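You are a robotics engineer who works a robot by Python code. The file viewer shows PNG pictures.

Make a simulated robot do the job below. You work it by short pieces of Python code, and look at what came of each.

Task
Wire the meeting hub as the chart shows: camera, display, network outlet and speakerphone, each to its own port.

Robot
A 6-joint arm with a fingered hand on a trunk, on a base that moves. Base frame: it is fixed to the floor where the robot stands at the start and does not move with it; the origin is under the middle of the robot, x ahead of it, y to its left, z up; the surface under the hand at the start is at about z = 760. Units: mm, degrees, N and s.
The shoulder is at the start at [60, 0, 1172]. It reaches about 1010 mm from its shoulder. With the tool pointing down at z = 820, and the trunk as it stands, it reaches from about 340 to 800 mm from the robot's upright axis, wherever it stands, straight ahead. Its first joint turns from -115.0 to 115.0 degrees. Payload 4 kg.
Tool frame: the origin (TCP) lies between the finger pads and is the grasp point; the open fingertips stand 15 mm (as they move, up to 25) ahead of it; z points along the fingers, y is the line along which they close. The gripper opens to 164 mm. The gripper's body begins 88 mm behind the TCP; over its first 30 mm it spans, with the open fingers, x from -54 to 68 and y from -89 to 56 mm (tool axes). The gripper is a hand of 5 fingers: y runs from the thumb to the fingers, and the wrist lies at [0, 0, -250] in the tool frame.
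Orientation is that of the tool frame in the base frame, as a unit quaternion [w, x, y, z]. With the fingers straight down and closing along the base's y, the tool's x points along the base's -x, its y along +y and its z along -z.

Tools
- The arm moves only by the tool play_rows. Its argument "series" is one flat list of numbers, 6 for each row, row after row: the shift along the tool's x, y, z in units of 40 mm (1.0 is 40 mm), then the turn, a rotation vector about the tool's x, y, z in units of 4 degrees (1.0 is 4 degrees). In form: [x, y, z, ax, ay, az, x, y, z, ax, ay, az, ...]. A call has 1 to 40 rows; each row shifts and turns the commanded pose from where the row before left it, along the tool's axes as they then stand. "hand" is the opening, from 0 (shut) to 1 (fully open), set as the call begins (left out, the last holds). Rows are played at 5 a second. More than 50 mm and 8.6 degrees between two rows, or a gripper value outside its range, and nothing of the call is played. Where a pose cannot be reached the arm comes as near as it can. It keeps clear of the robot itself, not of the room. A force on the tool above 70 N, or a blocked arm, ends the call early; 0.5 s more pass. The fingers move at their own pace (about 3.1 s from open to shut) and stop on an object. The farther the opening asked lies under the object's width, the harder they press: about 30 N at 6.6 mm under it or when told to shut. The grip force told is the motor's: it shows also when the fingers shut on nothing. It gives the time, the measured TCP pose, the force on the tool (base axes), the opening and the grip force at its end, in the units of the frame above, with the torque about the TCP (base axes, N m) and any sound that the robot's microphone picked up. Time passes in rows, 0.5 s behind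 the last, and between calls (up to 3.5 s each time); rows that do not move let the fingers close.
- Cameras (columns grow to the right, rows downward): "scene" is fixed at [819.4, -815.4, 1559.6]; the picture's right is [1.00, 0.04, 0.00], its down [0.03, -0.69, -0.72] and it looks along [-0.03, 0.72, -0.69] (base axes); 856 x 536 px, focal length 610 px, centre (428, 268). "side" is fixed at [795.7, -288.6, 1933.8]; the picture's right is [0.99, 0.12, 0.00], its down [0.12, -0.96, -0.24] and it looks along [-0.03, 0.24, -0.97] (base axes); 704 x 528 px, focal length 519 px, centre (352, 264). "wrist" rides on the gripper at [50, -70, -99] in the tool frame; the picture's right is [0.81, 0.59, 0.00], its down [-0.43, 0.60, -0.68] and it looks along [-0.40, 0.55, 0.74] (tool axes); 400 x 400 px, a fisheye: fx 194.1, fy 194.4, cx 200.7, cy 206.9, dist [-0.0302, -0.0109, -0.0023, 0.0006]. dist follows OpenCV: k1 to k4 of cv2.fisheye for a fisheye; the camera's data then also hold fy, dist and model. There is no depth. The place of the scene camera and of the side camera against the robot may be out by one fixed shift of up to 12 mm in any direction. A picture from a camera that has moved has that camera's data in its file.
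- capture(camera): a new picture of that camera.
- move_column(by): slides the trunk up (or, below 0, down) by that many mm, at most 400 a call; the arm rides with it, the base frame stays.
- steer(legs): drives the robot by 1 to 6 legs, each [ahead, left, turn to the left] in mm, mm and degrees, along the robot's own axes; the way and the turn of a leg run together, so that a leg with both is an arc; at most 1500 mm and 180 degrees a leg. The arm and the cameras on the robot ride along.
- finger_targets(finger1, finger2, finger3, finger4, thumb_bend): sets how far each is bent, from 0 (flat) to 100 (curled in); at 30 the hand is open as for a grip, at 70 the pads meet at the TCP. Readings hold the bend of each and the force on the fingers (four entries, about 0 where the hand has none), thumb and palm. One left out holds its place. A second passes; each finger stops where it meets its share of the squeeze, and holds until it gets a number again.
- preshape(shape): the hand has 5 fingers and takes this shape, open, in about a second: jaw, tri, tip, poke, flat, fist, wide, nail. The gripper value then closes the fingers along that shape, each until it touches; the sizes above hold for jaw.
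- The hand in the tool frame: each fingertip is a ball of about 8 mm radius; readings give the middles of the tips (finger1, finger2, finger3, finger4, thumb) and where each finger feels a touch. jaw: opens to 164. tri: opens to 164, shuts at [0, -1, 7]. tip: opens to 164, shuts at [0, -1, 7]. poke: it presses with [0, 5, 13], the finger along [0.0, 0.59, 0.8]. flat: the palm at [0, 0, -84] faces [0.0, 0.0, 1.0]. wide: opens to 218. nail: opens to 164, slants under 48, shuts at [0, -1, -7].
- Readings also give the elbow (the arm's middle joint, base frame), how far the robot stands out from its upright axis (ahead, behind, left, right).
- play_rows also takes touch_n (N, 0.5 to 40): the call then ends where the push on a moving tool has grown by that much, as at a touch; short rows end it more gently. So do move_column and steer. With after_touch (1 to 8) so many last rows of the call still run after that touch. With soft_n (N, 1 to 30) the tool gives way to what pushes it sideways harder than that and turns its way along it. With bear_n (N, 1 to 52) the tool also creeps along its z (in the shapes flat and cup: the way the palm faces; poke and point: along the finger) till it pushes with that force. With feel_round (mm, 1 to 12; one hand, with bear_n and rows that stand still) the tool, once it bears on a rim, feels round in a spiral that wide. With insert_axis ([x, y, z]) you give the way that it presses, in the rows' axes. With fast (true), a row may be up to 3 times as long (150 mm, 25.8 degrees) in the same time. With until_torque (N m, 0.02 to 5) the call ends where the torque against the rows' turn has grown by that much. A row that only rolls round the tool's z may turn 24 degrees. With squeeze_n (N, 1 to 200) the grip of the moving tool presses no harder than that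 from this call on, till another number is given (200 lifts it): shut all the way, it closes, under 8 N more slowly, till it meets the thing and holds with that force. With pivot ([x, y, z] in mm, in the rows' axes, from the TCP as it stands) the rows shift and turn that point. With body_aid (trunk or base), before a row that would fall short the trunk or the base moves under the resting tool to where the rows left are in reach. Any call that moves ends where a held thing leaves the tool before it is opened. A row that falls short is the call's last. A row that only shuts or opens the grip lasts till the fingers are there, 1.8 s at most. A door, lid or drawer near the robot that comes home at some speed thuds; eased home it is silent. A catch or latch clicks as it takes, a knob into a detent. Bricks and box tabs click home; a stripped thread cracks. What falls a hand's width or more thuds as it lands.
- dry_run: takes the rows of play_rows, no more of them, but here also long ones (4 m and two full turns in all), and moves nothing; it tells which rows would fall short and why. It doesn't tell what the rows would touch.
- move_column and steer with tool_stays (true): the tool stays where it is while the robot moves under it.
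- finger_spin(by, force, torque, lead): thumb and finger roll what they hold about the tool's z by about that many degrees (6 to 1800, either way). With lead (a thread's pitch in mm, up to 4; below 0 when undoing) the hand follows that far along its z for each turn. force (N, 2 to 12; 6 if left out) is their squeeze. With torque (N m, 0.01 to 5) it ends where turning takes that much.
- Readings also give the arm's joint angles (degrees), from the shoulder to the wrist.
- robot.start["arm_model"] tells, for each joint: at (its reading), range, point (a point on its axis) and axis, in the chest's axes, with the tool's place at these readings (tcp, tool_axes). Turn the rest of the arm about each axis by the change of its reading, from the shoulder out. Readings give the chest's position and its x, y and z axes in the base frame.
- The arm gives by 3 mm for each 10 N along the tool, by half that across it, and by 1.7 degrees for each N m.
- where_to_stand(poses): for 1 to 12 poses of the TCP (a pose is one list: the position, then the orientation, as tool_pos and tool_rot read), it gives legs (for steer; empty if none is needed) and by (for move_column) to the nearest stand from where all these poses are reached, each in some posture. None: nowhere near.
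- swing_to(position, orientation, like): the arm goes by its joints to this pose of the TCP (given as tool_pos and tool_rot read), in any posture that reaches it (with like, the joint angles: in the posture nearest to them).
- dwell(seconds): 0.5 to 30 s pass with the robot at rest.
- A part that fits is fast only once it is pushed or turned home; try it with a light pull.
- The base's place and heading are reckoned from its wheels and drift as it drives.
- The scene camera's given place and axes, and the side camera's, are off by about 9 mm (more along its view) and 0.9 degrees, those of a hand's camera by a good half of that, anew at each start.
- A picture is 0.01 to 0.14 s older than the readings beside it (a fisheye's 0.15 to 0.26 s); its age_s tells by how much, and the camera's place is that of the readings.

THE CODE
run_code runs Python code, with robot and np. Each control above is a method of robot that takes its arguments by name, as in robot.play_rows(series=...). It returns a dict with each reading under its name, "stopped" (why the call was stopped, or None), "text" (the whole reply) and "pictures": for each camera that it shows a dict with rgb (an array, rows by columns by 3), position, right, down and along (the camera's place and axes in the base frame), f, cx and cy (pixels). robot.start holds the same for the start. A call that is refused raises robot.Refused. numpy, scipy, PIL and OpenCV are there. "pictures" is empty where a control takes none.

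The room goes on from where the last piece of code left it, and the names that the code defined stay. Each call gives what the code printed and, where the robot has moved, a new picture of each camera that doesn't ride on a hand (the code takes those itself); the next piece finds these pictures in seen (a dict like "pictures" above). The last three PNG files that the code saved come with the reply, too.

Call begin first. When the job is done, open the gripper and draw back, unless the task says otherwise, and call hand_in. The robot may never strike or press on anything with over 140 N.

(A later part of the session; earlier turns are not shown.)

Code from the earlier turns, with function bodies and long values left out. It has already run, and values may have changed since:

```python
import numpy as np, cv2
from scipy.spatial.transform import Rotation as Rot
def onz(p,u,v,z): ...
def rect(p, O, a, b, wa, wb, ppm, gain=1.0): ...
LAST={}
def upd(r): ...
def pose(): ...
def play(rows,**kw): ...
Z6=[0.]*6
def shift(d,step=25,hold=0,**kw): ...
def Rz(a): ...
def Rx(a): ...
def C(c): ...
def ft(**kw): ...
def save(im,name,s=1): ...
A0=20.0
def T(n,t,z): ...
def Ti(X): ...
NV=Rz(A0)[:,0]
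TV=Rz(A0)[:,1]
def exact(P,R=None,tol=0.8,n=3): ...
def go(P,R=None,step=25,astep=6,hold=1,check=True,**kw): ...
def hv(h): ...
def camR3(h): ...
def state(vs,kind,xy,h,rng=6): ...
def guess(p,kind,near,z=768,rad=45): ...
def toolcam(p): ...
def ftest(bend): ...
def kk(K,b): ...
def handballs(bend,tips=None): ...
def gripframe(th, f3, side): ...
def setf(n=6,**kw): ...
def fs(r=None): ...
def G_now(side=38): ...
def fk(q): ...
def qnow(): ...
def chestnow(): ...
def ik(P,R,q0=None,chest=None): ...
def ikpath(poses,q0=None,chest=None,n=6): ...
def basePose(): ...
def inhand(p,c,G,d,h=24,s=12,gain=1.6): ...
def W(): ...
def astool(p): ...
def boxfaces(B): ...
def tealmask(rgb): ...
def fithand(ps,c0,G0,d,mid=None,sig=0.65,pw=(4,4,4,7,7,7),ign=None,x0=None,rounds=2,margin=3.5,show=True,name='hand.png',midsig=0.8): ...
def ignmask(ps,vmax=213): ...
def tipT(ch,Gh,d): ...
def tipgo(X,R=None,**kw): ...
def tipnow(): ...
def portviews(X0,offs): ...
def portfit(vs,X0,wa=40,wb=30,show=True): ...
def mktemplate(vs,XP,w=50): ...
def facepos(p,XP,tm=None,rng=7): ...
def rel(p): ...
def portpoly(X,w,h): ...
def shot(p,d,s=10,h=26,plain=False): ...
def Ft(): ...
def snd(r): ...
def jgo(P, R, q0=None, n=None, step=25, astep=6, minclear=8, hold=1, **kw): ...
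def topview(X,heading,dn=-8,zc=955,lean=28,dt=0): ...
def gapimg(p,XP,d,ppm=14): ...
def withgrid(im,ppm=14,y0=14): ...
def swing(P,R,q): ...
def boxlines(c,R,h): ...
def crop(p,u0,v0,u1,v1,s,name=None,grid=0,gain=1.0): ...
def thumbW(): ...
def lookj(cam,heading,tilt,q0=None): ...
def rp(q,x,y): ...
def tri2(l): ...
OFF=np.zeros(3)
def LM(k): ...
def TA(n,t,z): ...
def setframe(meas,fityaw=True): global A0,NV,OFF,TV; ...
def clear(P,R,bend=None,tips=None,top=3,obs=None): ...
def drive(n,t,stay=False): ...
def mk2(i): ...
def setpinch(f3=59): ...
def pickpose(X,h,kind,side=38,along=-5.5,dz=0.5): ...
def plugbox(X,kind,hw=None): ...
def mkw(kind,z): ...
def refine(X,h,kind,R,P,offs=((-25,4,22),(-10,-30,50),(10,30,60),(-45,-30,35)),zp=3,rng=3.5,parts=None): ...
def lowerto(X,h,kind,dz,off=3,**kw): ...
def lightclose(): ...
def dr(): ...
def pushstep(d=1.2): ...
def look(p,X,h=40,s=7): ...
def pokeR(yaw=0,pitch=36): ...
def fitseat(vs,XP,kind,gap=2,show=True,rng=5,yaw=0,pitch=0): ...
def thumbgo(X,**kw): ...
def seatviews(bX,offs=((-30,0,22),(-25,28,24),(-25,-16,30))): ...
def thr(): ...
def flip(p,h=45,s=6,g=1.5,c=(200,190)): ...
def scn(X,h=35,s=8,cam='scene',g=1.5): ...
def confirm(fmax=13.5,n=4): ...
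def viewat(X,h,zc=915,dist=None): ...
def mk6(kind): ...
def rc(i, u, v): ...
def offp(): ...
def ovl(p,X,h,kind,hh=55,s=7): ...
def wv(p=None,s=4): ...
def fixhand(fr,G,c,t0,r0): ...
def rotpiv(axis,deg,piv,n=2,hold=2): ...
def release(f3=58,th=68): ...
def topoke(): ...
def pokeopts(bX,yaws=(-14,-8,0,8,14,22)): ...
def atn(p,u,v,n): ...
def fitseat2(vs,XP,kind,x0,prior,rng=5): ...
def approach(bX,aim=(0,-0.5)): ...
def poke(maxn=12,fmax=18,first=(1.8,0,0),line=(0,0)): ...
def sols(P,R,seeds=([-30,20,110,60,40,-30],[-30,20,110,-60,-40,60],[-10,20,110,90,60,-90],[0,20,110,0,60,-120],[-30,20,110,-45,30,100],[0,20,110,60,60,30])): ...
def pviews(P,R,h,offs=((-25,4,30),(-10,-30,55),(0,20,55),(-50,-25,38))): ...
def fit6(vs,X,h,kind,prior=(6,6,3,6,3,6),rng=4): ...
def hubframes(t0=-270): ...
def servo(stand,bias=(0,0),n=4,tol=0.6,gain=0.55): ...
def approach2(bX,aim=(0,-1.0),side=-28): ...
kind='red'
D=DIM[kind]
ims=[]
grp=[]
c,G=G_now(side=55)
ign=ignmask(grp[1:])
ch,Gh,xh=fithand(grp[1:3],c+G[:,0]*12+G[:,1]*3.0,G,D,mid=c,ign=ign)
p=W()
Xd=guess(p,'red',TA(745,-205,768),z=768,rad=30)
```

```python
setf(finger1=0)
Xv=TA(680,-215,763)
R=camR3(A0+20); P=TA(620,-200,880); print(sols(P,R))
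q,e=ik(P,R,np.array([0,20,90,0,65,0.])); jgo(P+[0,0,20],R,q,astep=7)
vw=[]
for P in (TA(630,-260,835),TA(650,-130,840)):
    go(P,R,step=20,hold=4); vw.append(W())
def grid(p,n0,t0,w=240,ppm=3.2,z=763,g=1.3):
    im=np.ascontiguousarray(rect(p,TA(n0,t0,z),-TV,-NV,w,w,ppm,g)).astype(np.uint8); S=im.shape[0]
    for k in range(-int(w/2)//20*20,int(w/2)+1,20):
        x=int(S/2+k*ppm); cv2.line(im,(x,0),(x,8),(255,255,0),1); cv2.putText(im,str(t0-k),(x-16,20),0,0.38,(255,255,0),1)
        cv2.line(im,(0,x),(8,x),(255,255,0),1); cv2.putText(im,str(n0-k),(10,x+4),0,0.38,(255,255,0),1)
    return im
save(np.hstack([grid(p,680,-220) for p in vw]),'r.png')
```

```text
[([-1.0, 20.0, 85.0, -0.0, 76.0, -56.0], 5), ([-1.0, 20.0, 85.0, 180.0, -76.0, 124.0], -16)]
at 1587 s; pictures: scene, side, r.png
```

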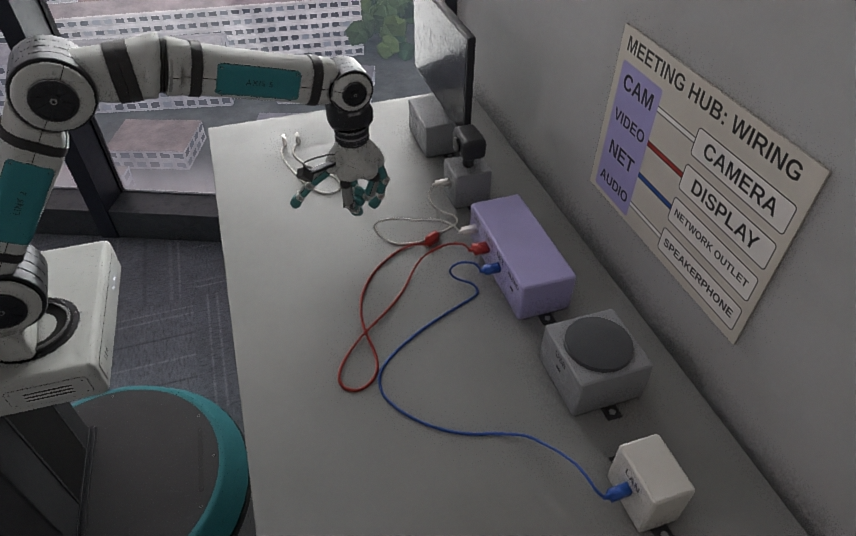

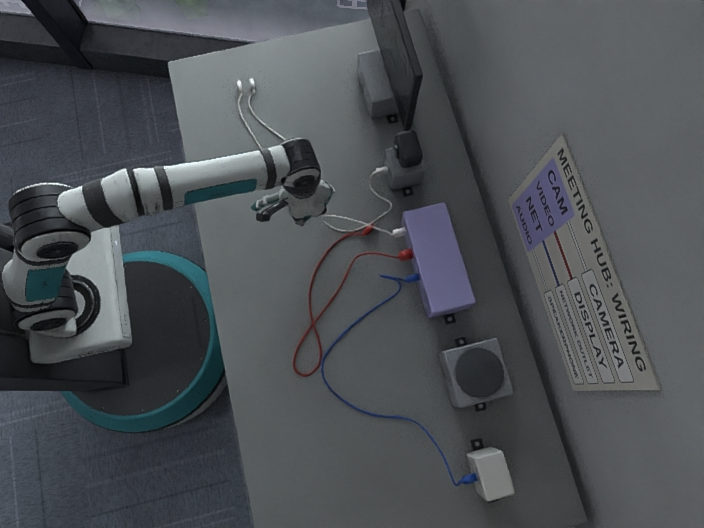

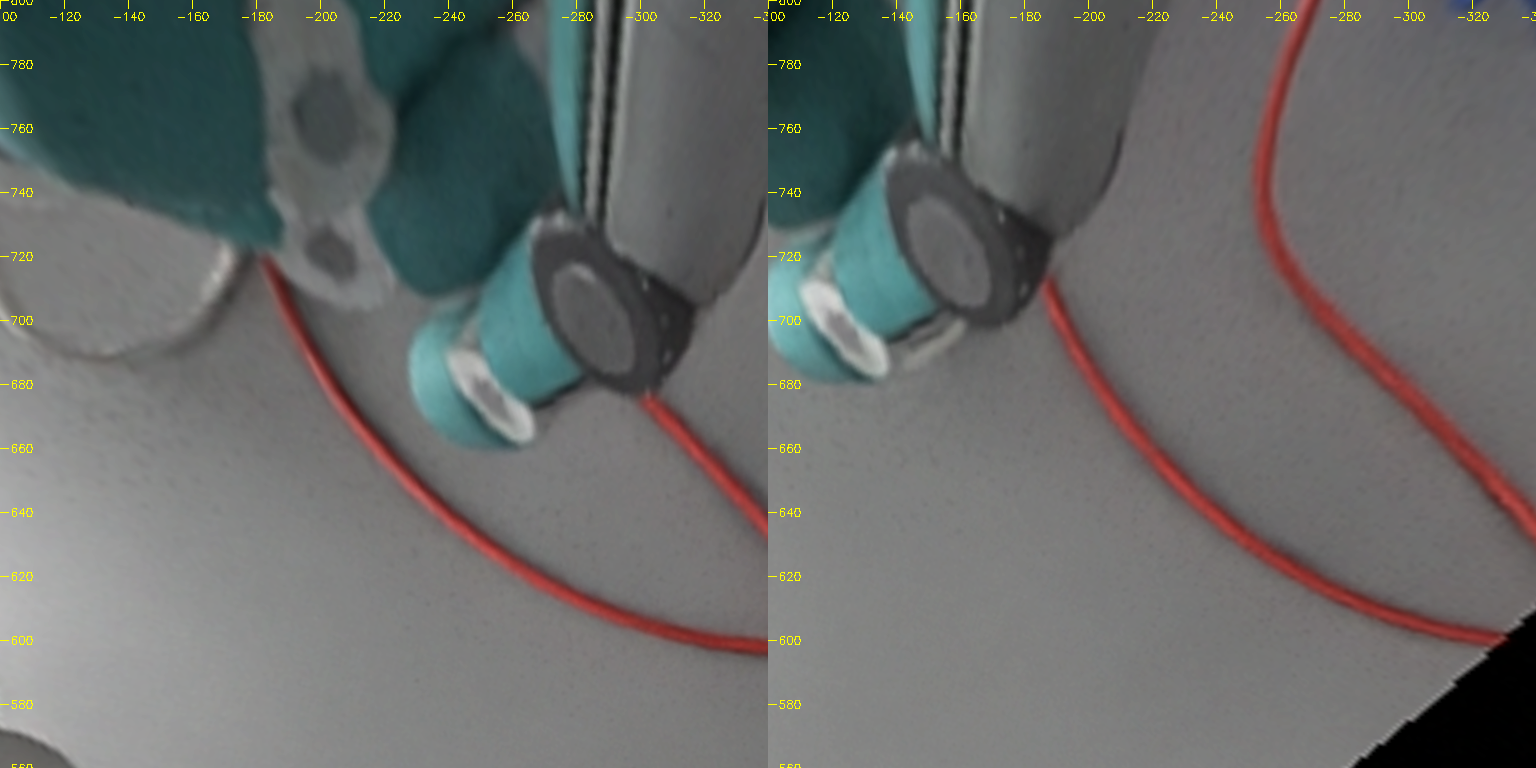

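```python
Rv=Rot.from_rotvec(np.radians(0)*TV).as_matrix()@R
f3=np.array(LAST['fingertips'][2]); Xc=TA(680,-203.3,772)
P=Xc-Rv@f3; print(clear(P,Rv,top=4))
go(P+[0,0,30],Rv,step=15); exact(P+[0,0,12],Rv,tol=0.8)
r=shift(np.array([0,0,-18.]),step=1,touch_n=2.2,hold=2); print(r['stopped'],pose()[0]-P); play([Z6]*3); print(Ft().round(1),LAST['finger forces'])
for i in range(3):
    if Ft()[2]>1.8: break
    shift(np.array([0,0,-0.8]),step=1,hold=3); print(pose()[0]-P,Ft().round(1),LAST['finger forces'])
save(cv2.resize(np.clip(W()['rgb'][120:300,110:290]*1.4,0,255).astype(np.uint8),None,fx=4,fy=4,interpolation=cv2.INTER_CUBIC),'w.png')
save(np.hstack([scn(Xc,h=45,s=8),scn(Xc,h=45,s=8,cam='side')]),'sc.png')
```

```text
[('table', 'f3tip', 3.0), ('table', 'f5tip', 5.8), ('table', 'f1tip', 18.4), ('table', 'f5mid', 24.4)]
stopped in row 15: the force on the tool changed by as much as was asked; the commanded pose now lies on the row's line, as far along as the tool got [-0.38  1.62  0.2 ]
[0.5 0.1 0.8] [0.0, 0.0, 0.0, 0.1, 0.1, 0.0]
[-1.08 -0.28  0.7 ] [ 1.1 -0.1  2. ] [0.0, 0.0, 0.1, 0.0, 0.1, 0.0]
at 1596 s; pictures: scene, side, w.png, sc.png
```

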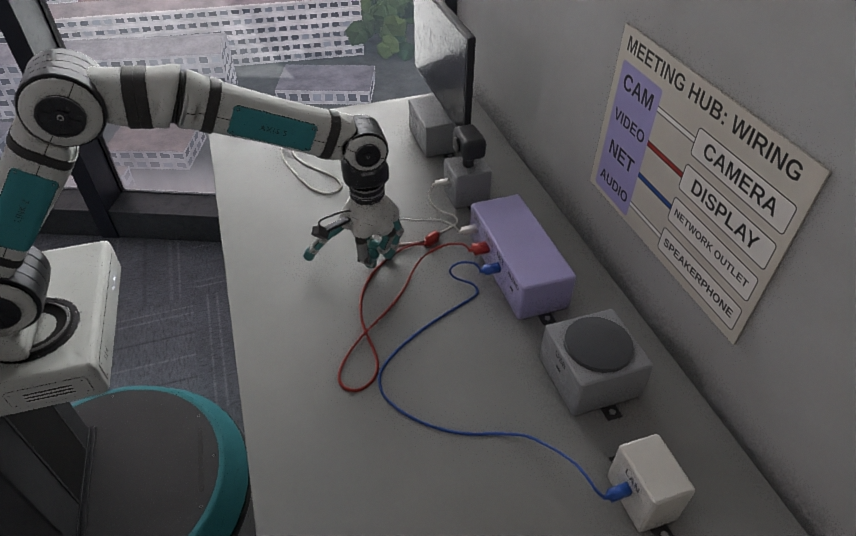

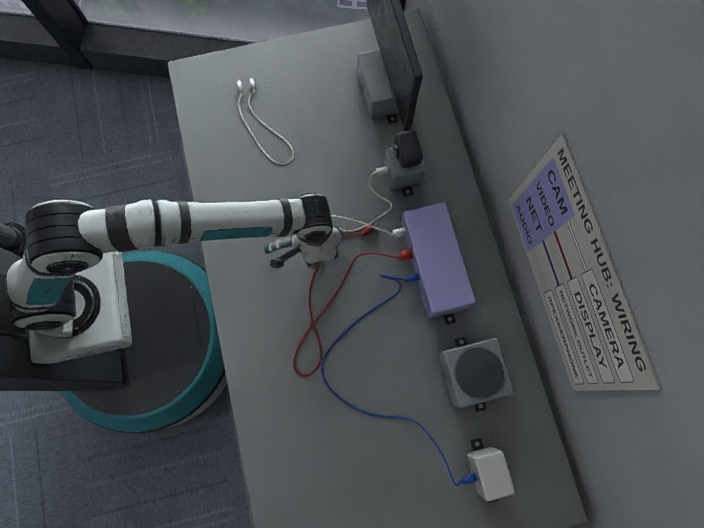

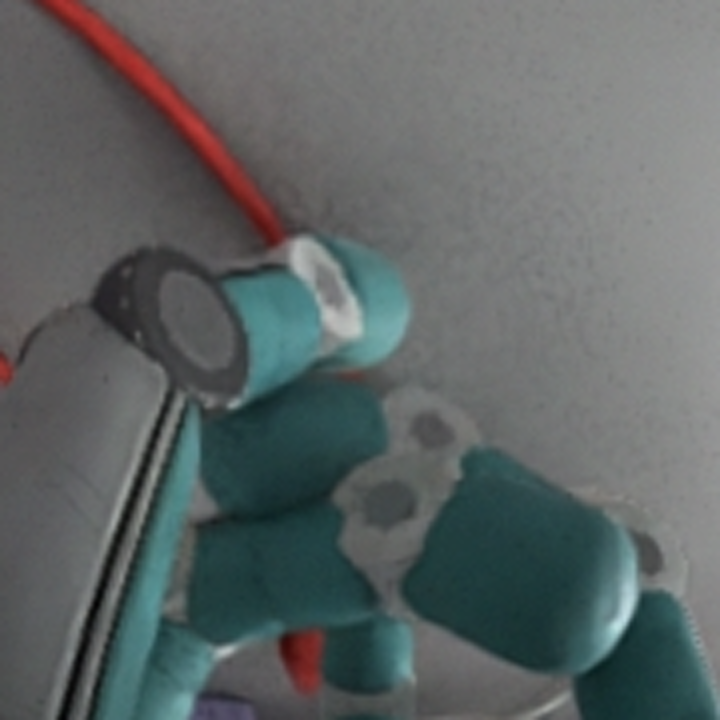

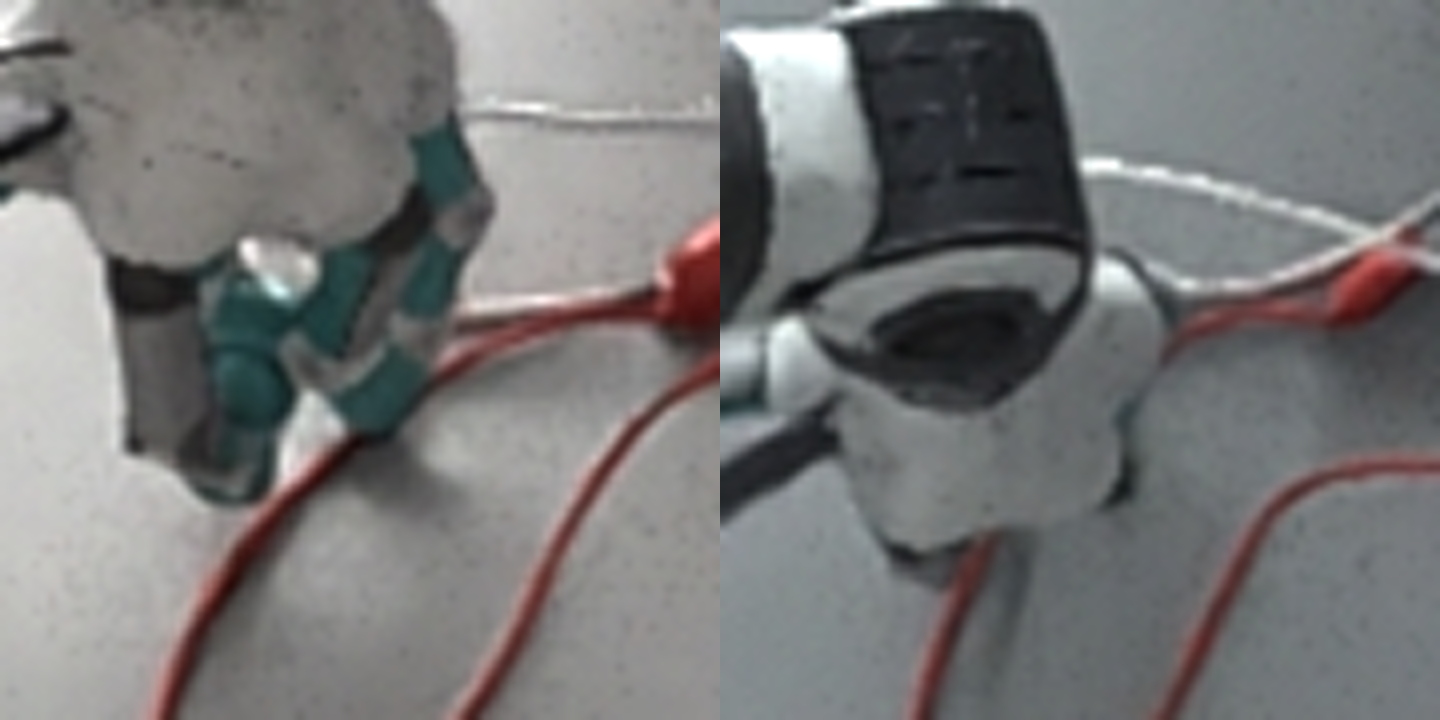

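```python
r=shift(T(-44,-24,0),step=4,hold=1,bear_n=2.5); print(r['stopped'],Ft().round(1),(pose()[0]-P).round(1))
save(np.hstack([scn(Xc,h=55,s=7),scn(Xc,h=55,s=7,cam='side')]),'sc.png')
```

```text
None [1.3 1.8 3. ] [-33.3 -36.2   0.4]
at 1599 s; pictures: scene, side, sc.png
```

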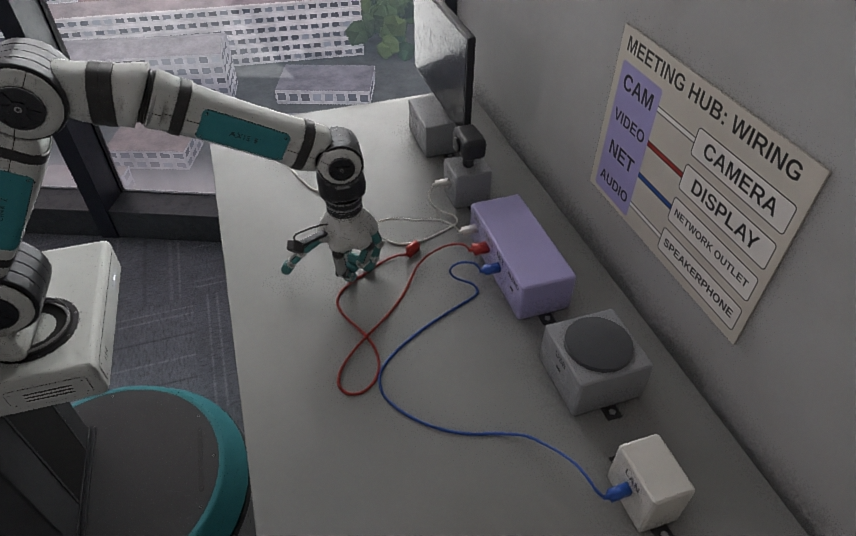

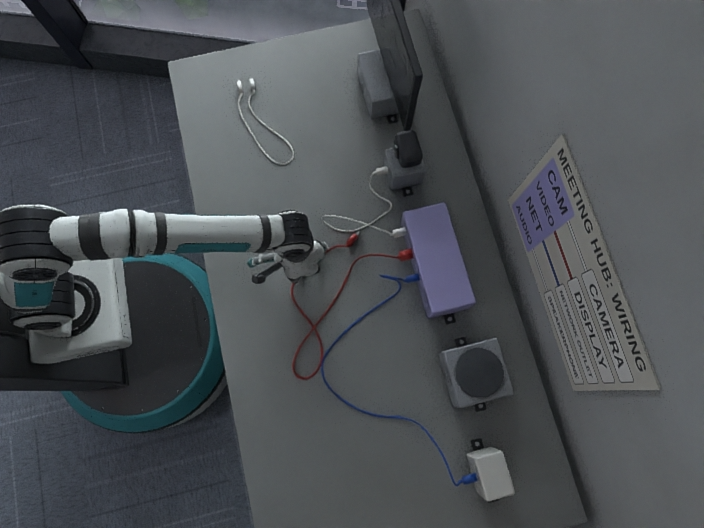

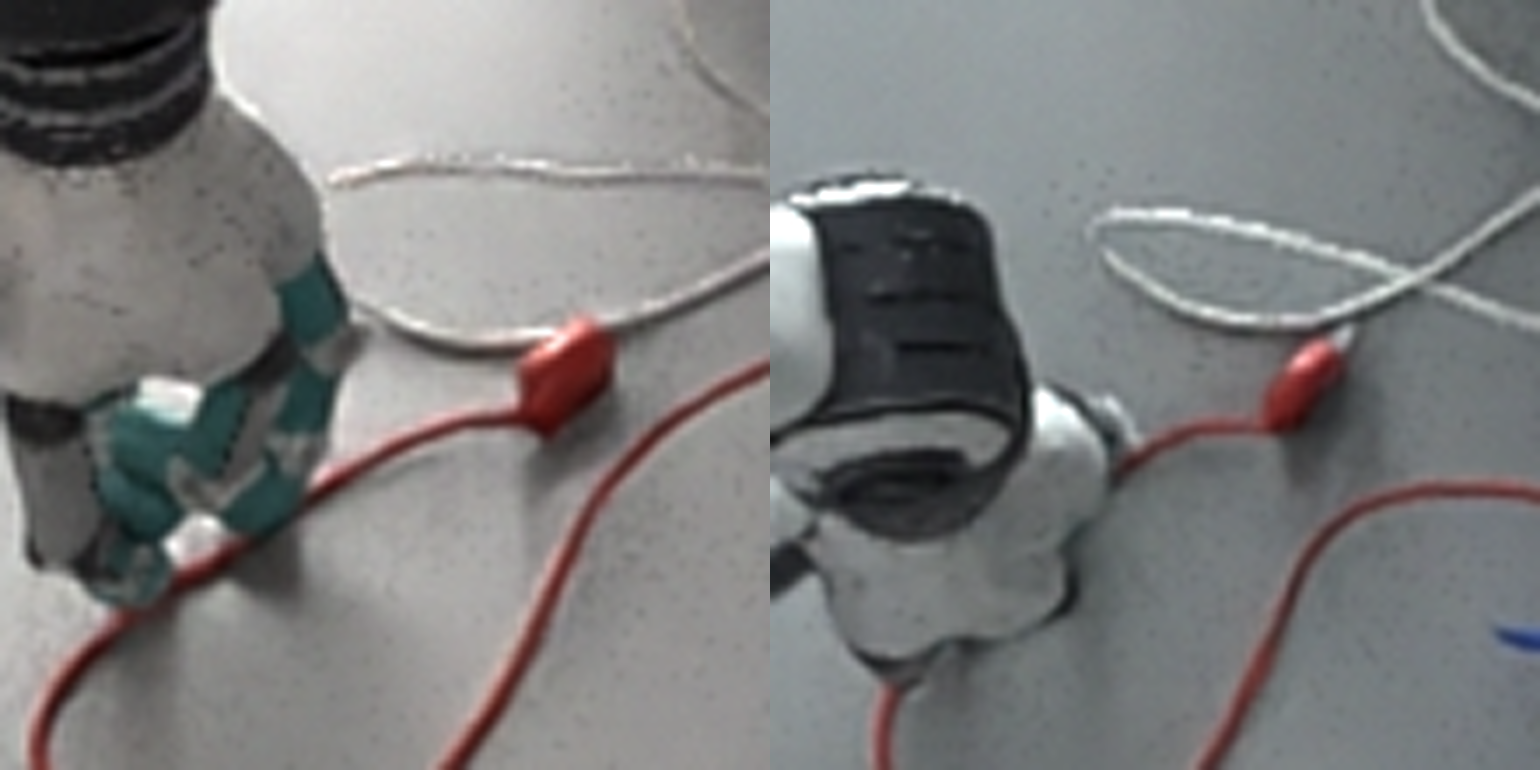

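```python
r=shift(T(-60,-8,0),step=4,hold=0,bear_n=2.5); print(r['stopped'],Ft().round(1),(pose()[0]-P).round(1))
r=shift(T(-55,8,0),step=4,hold=1,bear_n=2.5); print(r['stopped'],Ft().round(1),(pose()[0]-P).round(1))
shift(np.array([0,0,15.]),step=4); shift(np.array([0,0,75.]),step=20)
setf(finger1=33)
p=C('side'); Xd=guess(p,'red',TA(620,-205,771),z=771,rad=14); print(Ti(Xd)-OFF)
save(np.hstack([scn(TA(600,-210,765),h=55,s=7),scn(TA(600,-210,765),h=55,s=7,cam='side')]),'sc.png')
```

```text
None [ 0.8 -0.3  2.3] [-85.8 -65.7   0.6]
None [ 1.5 -0.5  3.6] [-141.3  -79.3    0. ]
[ 837.39 -278.08  771.  ]
at 1612 s; pictures: scene, side, sc.png
```

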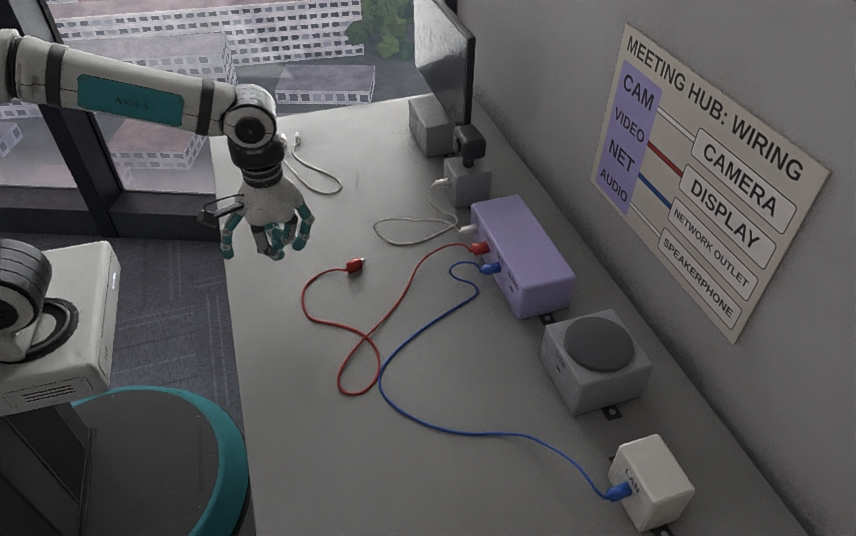

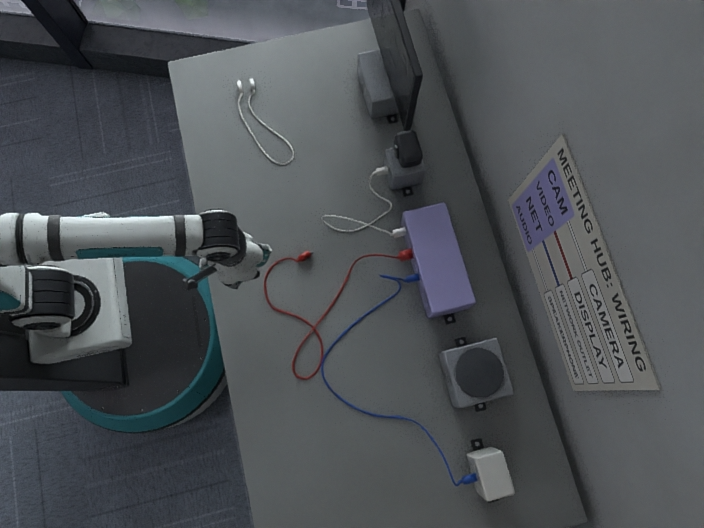

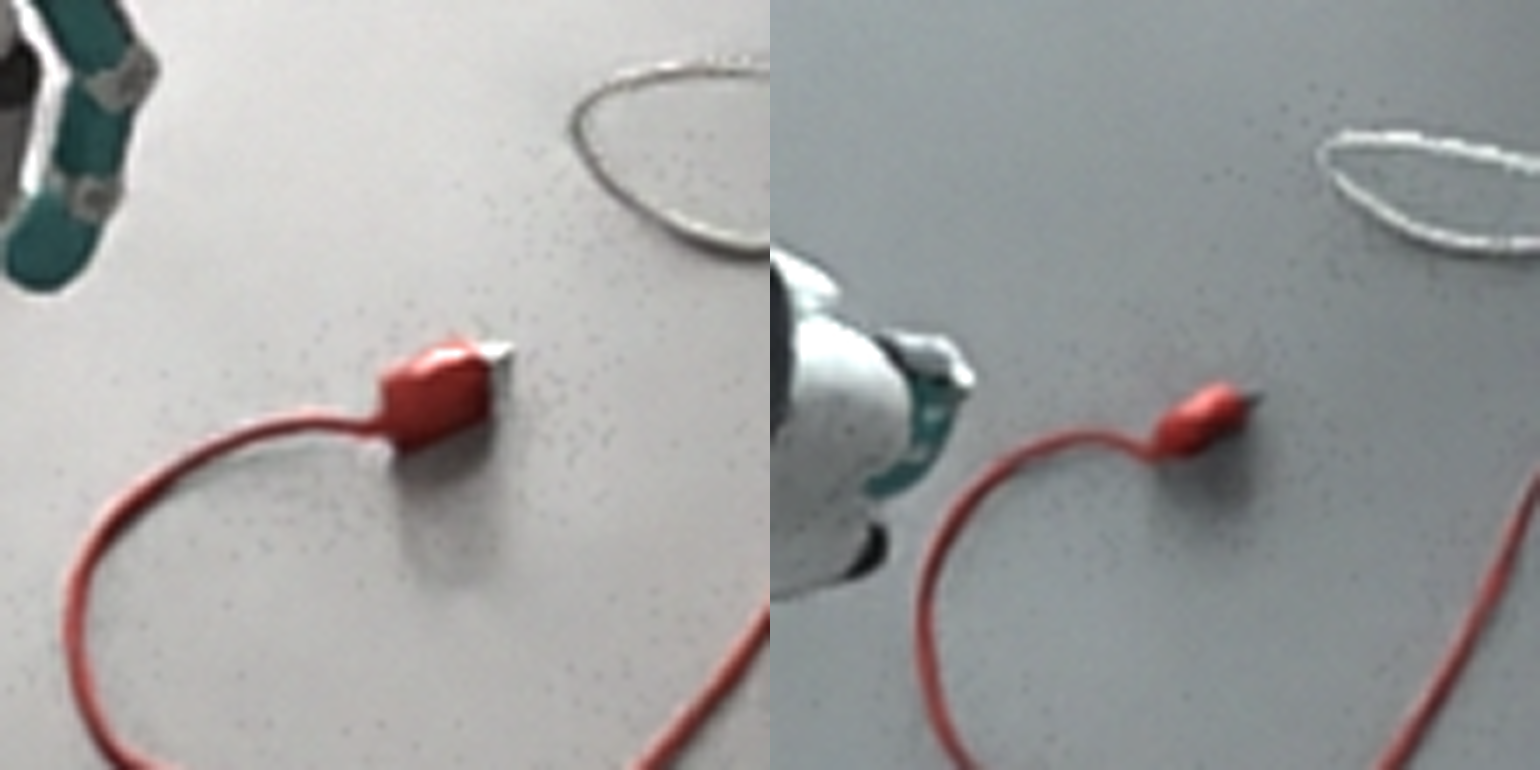

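```python
X=onz(p,304.5,257,771.7)+T(5,8,0); h=40; print(Ti(X)-OFF)
P,R=pickpose(X,h,kind,side=43)
print(sols(P+[0,0,100],R),sols(P,R),sols(P+Rz(h)@[-50,-25,42],R),qnow().round())
```

```text
[ 615.56 -220.46  771.7 ]
[([0.0, -7.0, 128.0, 176.0, -14.0, -134.0], -12), ([0.0, -7.0, 128.0, -4.0, 14.0, 46.0], 11)] [([0.0, 4.0, 134.0, 23.0, -3.0, 19.0], 13), ([0.0, 4.0, 134.0, -157.0, 3.0, -161.0], 7)] [([7.0, -7.0, 137.0, 43.0, 6.0, -5.0], 10), ([7.0, -7.0, 137.0, -137.0, -6.0, 175.0], -3)] [  4.  -1. 111.  -0.  69. -62.]
at 1612 s; pictures: none, as the robot has not moved
```

```python
print(LAST['trunk travel left (down, up)'],LAST['stands out'])
for dz in (-60,-100,-140,150,250):
    print(dz,[sols(Pq-np.array([0,0,dz]),R)[:2] for Pq in (P+[0,0,60],P)])
for hh in (50,60):
    P_,R_=pickpose(X,hh,kind,side=43); print(hh,sols(P_,R_))
```

```text
[-400.0, 590.0] [556.0, 338.0, 319.0, 308.0]
-60 [[([0.0, -8.0, 126.0, -3.0, 17.0, 45.0], 10), ([0.0, -8.0, 126.0, 177.0, -17.0, -134.0], -13)], [([0.0, -3.0, 131.0, -8.0, 7.0, 50.0], 15), ([0.0, -3.0, 131.0, 172.0, -7.0, -130.0], -8)]]
-100 [[([0.0, -10.0, 122.0, -3.0, 23.0, 45.0], 8), ([0.0, -10.0, 122.0, 177.0, -23.0, -135.0], -13)], [([0.0, -7.0, 128.0, 176.0, -14.0, -134.0], -12), ([0.0, -7.0, 128.0, -4.0, 14.0, 46.0], 11)]]
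-140 [[([0.0, -12.0, 118.0, -2.0, 29.0, 44.0], 6), ([0.0, -12.0, 118.0, 178.0, -29.0, -136.0], -14)], [([0.0, -9.0, 124.0, -3.0, 20.0, 45.0], 9)]]
150 [[([0.0, 17.0, 135.0, 3.0, -17.0, 39.0], 12), ([0.0, 17.0, 135.0, -177.0, 17.0, -141.0], -13)], [([0.0, 27.0, 134.0, 2.0, -26.0, 40.0], 13), ([0.0, 27.0, 134.0, -178.0, 26.0, -140.0], -14)]]
250 [[([0.0, 34.0, 132.0, 2.0, -31.0, 41.0], 15), ([0.0, 34.0, 132.0, -178.0, 31.0, -139.0], -14)], [([0.0, 44.0, 128.0, -178.0, 38.0, -139.0], -14), ([0.0, 44.0, 128.0, 2.0, -38.0, 41.0], 19)]]
50 [([5.0, 4.0, 133.0, 98.0, 10.0, -67.0], 14), ([5.0, 4.0, 133.0, -82.0, -10.0, 113.0], 14)]
60 [([10.0, 5.0, 131.0, 85.0, 20.0, -65.0], 16), ([10.0, 5.0, 131.0, -95.0, -20.0, 116.0], 16)]
at 1612 s; pictures: none, as the robot has not moved
```

```python
shift(np.array([0,0,110.]),step=25)
r=upd(robot.move_column(by=-100)); print(r['stopped'],chestnow(),pose()[0])
h=42; P,R=pickpose(X,h,kind,side=43)
jgo(P+[0,0,80],R,np.array([0,-10,122,-3,23,45.]),astep=7); print(qnow().round())
vb=pviews(P,R,h,offs=((-26,4,34),(-10,-30,55),(-5,22,60),(-35,-25,42))); print(qnow().round())
xr2=fit6(vb,X,h,kind,prior=(6,6,3,10,3,6),rng=6)
```

```text
None (array([  70.8, -179.4,  772. ]), 19.7) [538.9 -45.6 853.9]
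[  1. -12. 121.   2.  26.  38.]
[  7. -13. 128.  16.  21.  20.]
n 193 med abs 0.29 rms 0.44
[647.22  20.93 772.35  38.68   1.2   -2.59] [ 614.29 -212.82  772.35]
at 1627 s; pictures: scene, side, fit.png
```

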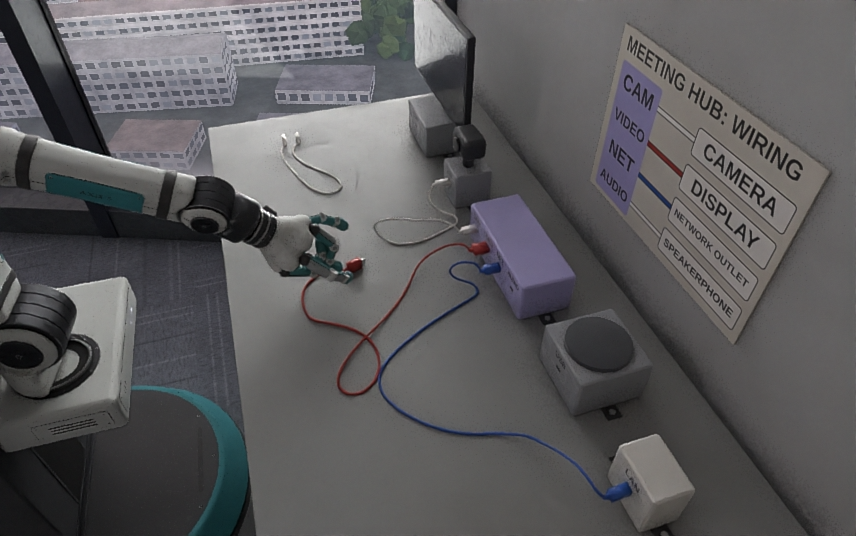

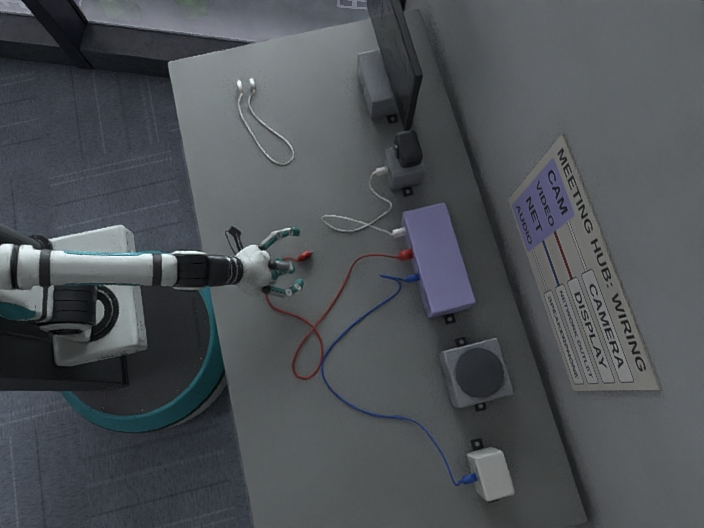

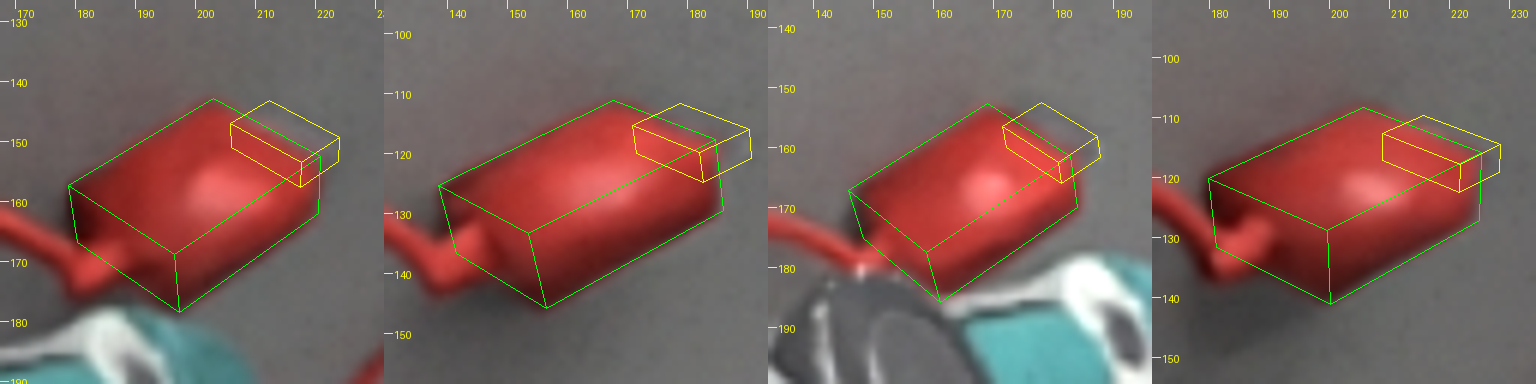

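```python
X=np.array([xr2[0],xr2[1],771.8]); h=39.5
P,R=lowerto(X,h,kind,-0.3,side=44,along=-5.5); print(Ft().round(1),LAST['finger forces'])
lightclose(); print(offp())
p=W(); save(ovl(p,X,h,kind),'w0.png')
r=shift(np.array([0,0,9.]),step=1.5,hold=1); fs()
r=play([Z6],squeeze_n=30); r=ft(finger3=73,thumb_bend=73); fs(); play([Z6]*3); fs(); ims=[wv(s=5)]
r=ft(finger3=74.5,thumb_bend=74); fs(); play([Z6]*4); fs(); ims.append(wv(s=5))
save(np.hstack(ims),'w.png')
```

```text
lowered None off [ 1.05  3.72 -1.47] [0.0, 0.0, 0.0, 0.0, 0.1, 0.1]
off [-1.26 -2.54  1.43]
[ 0.5 -0.1  0.6] [0.0, 0.0, 0.1, 0.0, 0.0, 0.0]
bend [33.0, 90.0, 62.0, 100.0, 72.0] f3 [-13.1  18.6   7.6] th [ 0.1 -1.   0.4] dist 24.7 skew 17 ff [0.0, 0.1, 1.6, 0.1, 1.8, 0.0] F [-0.15, -0.31, -0.08]
bend [33.0, 89.0, 61.0, 100.0, 75.0] f3 [-13.3  18.   10.9] th [ 0.2 -1.1  1.6] dist 25.2 skew 22 ff [0.0, 0.1, 1.1, 0.1, 1.1, 0.0] F [-0.41, 0.04, 0.76]
bend [33.0, 89.0, 62.0, 100.0, 73.0] f3 [-11.8  17.3   9.7] th [ 0.2 -1.1  1.6] dist 23.4 skew 20 ff [0.1, 0.1, 3.1, 0.0, 3.1, 0.0] F [0.05, -0.15, 0.66]
[-1.3 -2.5  1.2]
bend [33.0, 89.0, 62.0, 100.0, 73.0] f3 [-11.8  17.3   9.7] th [-0.4 -1.4  1. ] dist 23.6 skew 22 ff [0.0, 0.1, 3.1, 0.1, 3.0, 0.1] F [0.0, -0.4, -0.4]
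bend [33.0, 90.0, 68.0, 100.0, 70.0] f3 [-5.4 12.   7.5] th [-0.5 -9.   4.5] dist 21.8 skew 8 ff [0.1, 0.1, 9.1, 0.0, 9.0, 0.1] F [0.09, 0.03, -0.04]
bend [33.0, 90.0, 63.0, 100.0, 75.0] f3 [-6.9 18.4 10.1] th [ 0.4  1.2 -0.9] dist 21.7 skew 30 ff [0.2, 0.0, 11.2, 0.0, 11.2, 0.0] F [0.07, 0.17, -0.18]
bend [33.0, 90.0, 66.0, 100.0, 70.0] f3 [-7.1 11.5  7.9] th [-0.3 -5.7  3.4] dist 19.0 skew 14 ff [0.1, 0.0, 9.2, 0.0, 9.3, 0.0] F [0.09, -0.13, -0.05]
bend [33.0, 90.0, 64.0, 100.0, 74.0] f3 [-8.9 15.3  9.9] th [ 0.3 -0.9  1.5] dist 20.4 skew 24 ff [0.0, 0.0, 12.3, 0.0, 12.4, 0.0] F [0.14, -0.03, 0.1]
at 1647 s; pictures: scene, side, w0.png, w.png
```

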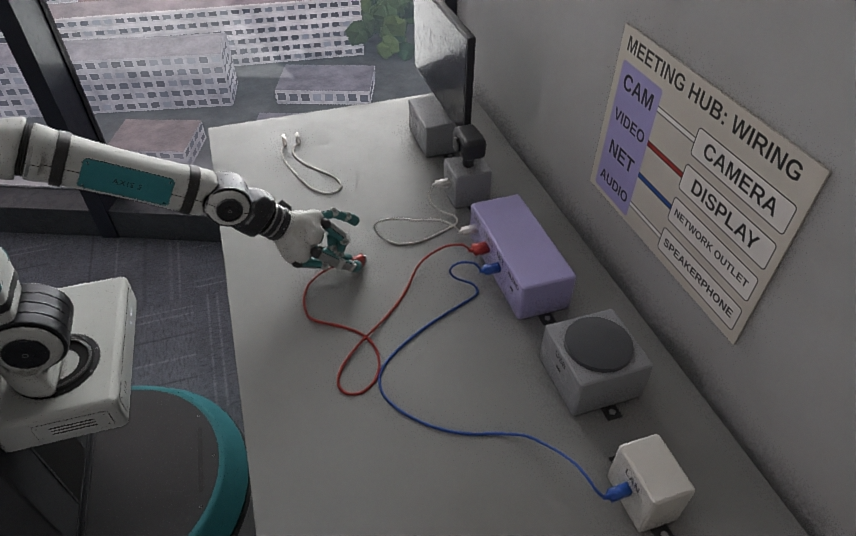

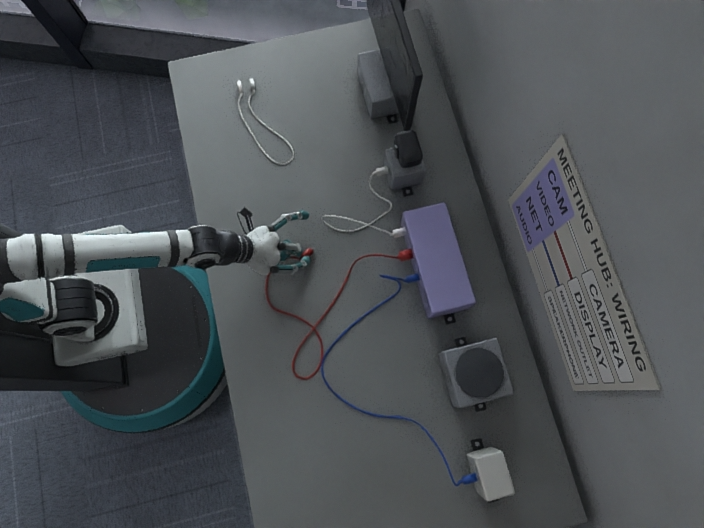

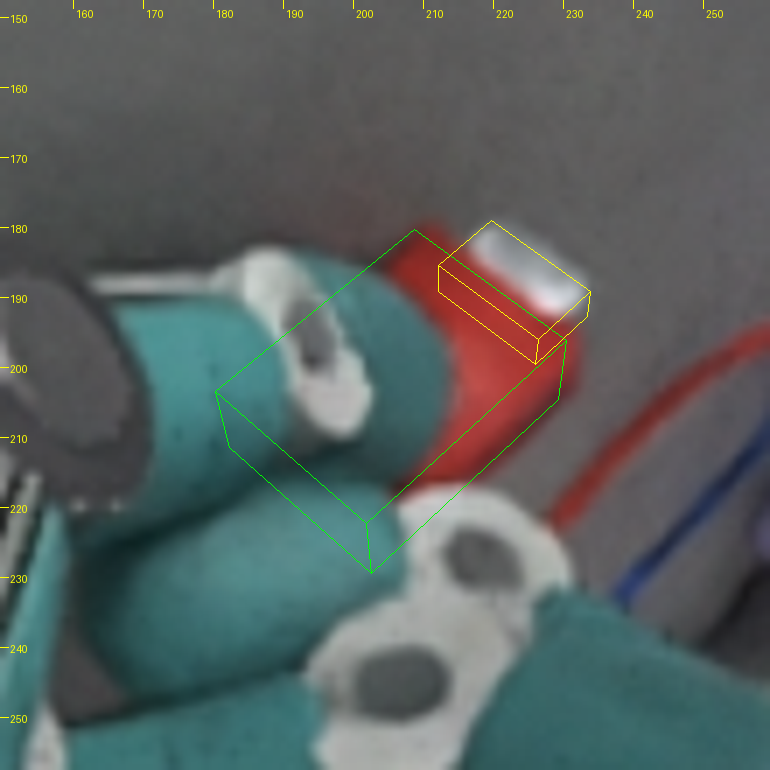

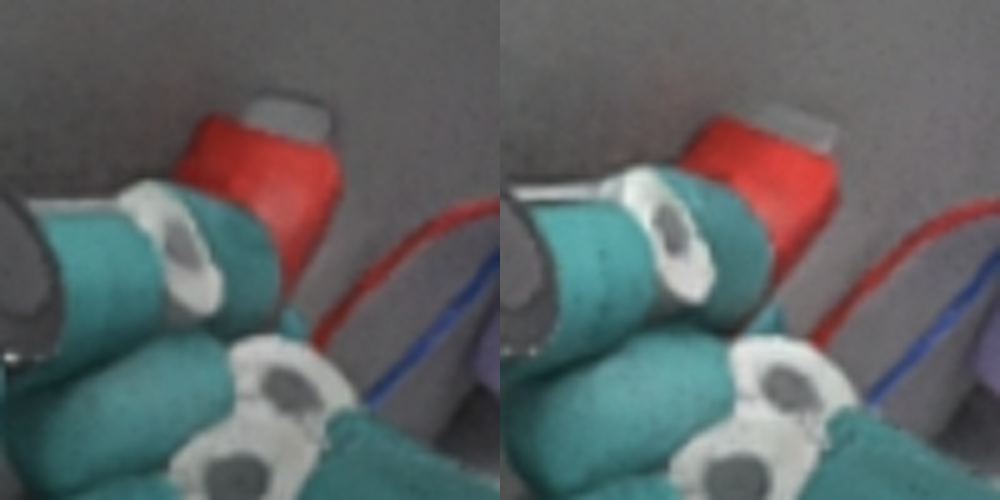

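```python
fr=[]
for i in range(3): play([Z6]*6); fs(); fr.append(W())
c,G=G_now(side=50); ign=ignmask(fr)
ch,Gh,xh=fithand(fr[1:],c+G[:,0]*9+G[:,1]*4.0,G,D,mid=c,ign=ign); print(G.T@(ch-c),np.degrees(Rot.from_matrix(G.T@Gh).as_rotvec()))
t=np.array(LAST['fingertips']); print('f3',Gh.T@(t[2]-ch),'th',Gh.T@(t[4]-ch),LAST['touch'])
```

```text
bend [33.0, 90.0, 63.0, 100.0, 75.0] f3 [-13.   14.    9.9] th [ 0.3  1.1 -1.6] dist 21.8 skew 32 ff [0.0, 0.0, 11.7, 0.0, 11.7, 0.1] F [-0.16, 0.02, -0.26]
bend [33.0, 90.0, 63.0, 100.0, 75.0] f3 [-13.   14.    9.9] th [ 0.3  1.1 -1.6] dist 21.8 skew 32 ff [0.0, 0.0, 11.7, 0.0, 11.7, 0.0] F [-0.11, -0.04, 0.0]
bend [33.0, 90.0, 63.0, 100.0, 75.0] f3 [-13.   14.    9.9] th [ 0.3  1.1 -1.6] dist 21.8 skew 32 ff [0.0, 0.0, 11.7, 0.1, 11.7, 0.0] F [-0.12, -0.12, 0.15]
x [ 0.37  4.15 -0.2  -0.85 15.73  9.66] sd [0.17 0.07 0.38 0.28 0.25 0.15] cost 1130.8 833
[ 9.37  8.15 -0.2 ] [-0.85 15.73  9.66]
f3 [ -7.32  -6.55 -13.13] th [-13.23  -6.37   7.86] [None, None, [-9.7, 11.6, 7.3], None, [-3.3, 2.5, 5.9]]
at 1651 s; pictures: scene, side, hand.png
```

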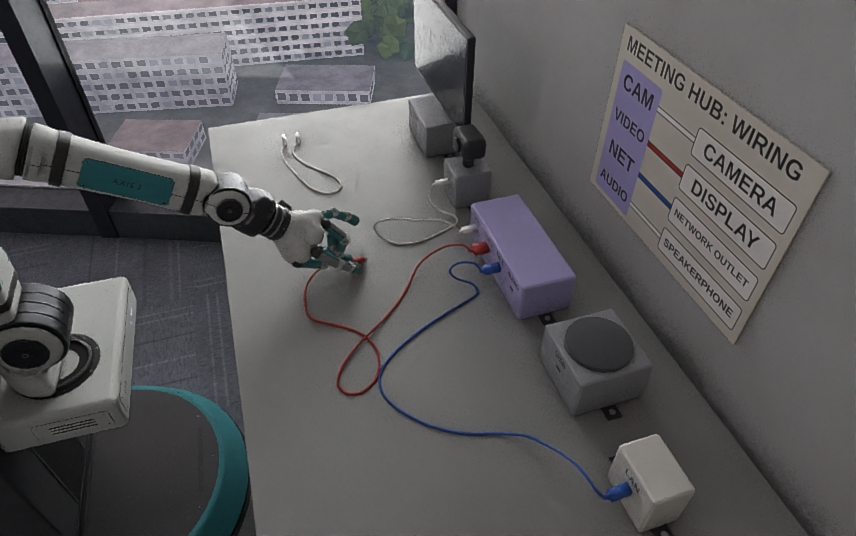

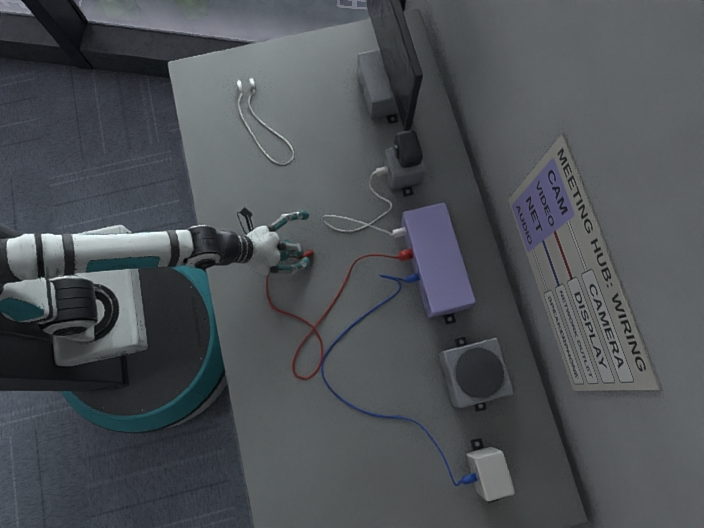

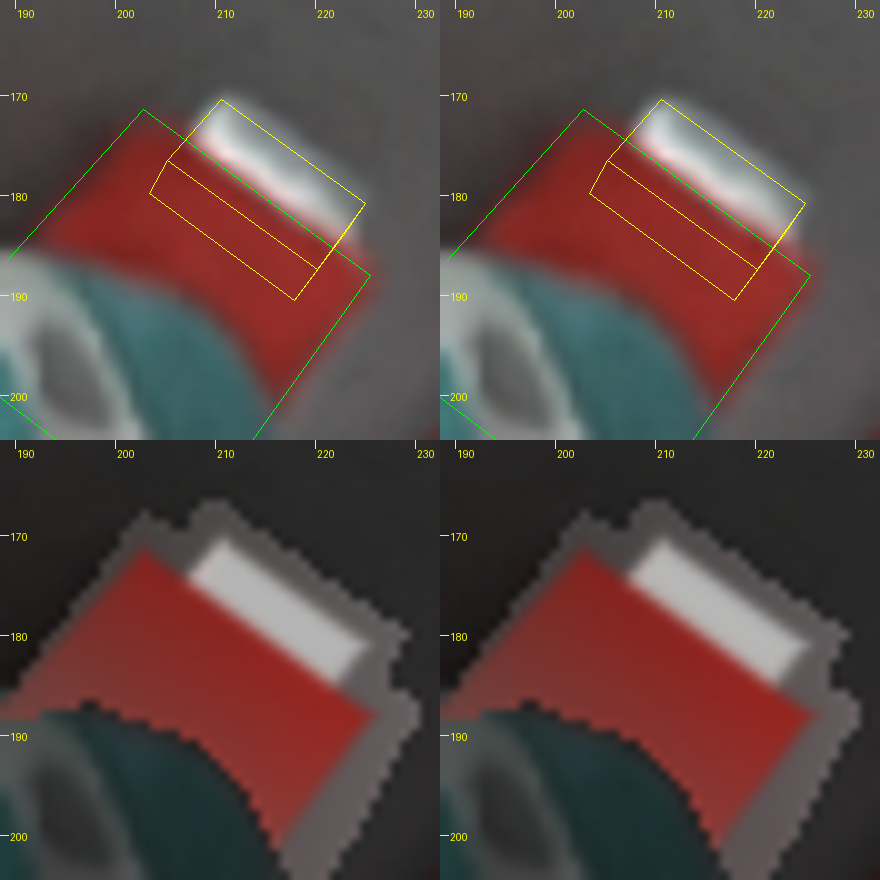

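```python
r=shift(np.array([0,0,-12.]),step=1,touch_n=1.5,hold=2); print(r['stopped'],offp()); fs()
r=play([Z6]*3,squeeze_n=6); fs(); r=ft(finger3=57,thumb_bend=71); play([Z6]*2); fs()
shift(np.array([0,0,25.])+hv(h+90)*1,step=4,hold=1)
play([Z6],squeeze_n=200); setf(thumb_bend=72,finger3=59); print(LAST['bend'],LAST['fingertips'])
P,R=pickpose(X,h,kind,side=43)
vb=pviews(P,R,h,offs=((-5,22,60),(-10,-30,55),(-35,-25,42),(-26,4,34)))
xr2=fit6(vb,X,h,kind,prior=(6,6,3,10,3,6),rng=6)
```

```text
stopped in row 5: the force on the tool changed by as much as was asked; the commanded pose now lies on the row's line, as far along as the tool got [ 0.5 -2.   9.9]
bend [33.0, 90.0, 63.0, 100.0, 76.0] f3 [-13.   14.    9.9] th [-0.1  1.9 -0.8] dist 20.7 skew 31 ff [0.0, 0.1, 11.8, 0.0, 12.0, 0.0] F [0.2, 0.8, 0.2]
bend [33.0, 89.0, 64.0, 100.0, 70.0] f3 [-11.9  11.9   8.7] th [ 0.2 -3.5  2.7] dist 20.5 skew 17 ff [0.0, 0.0, 6.5, 0.1, 6.5, 0.0] F [0.05, 0.12, 0.77]
bend [33.0, 89.0, 58.0, 100.0, 72.0] f3 [-16.5  24.    9.8] th [-0.6 -1.6  2.1] dist 31.1 skew 14 ff [0.0, 0.0, 0.0, 0.1, 0.0, 0.0] F [-0.23, 0.08, 0.16]
[33.0, 90.0, 59.0, 100.0, 72.0] [[80.1, -25.7, 7.4], [-9.3, -12.1, -28.8], [-17.6, 24.0, 5.6], [21.7, 6.9, -53.7], [0.0, -3.4, 2.6]]
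n 169 med abs 0.25 rms 0.45
[656.01  23.11 768.64  35.75   0.23  -0.56] [ 623.28 -213.9   768.64]
at 1666 s; pictures: scene, side, fit.png
```

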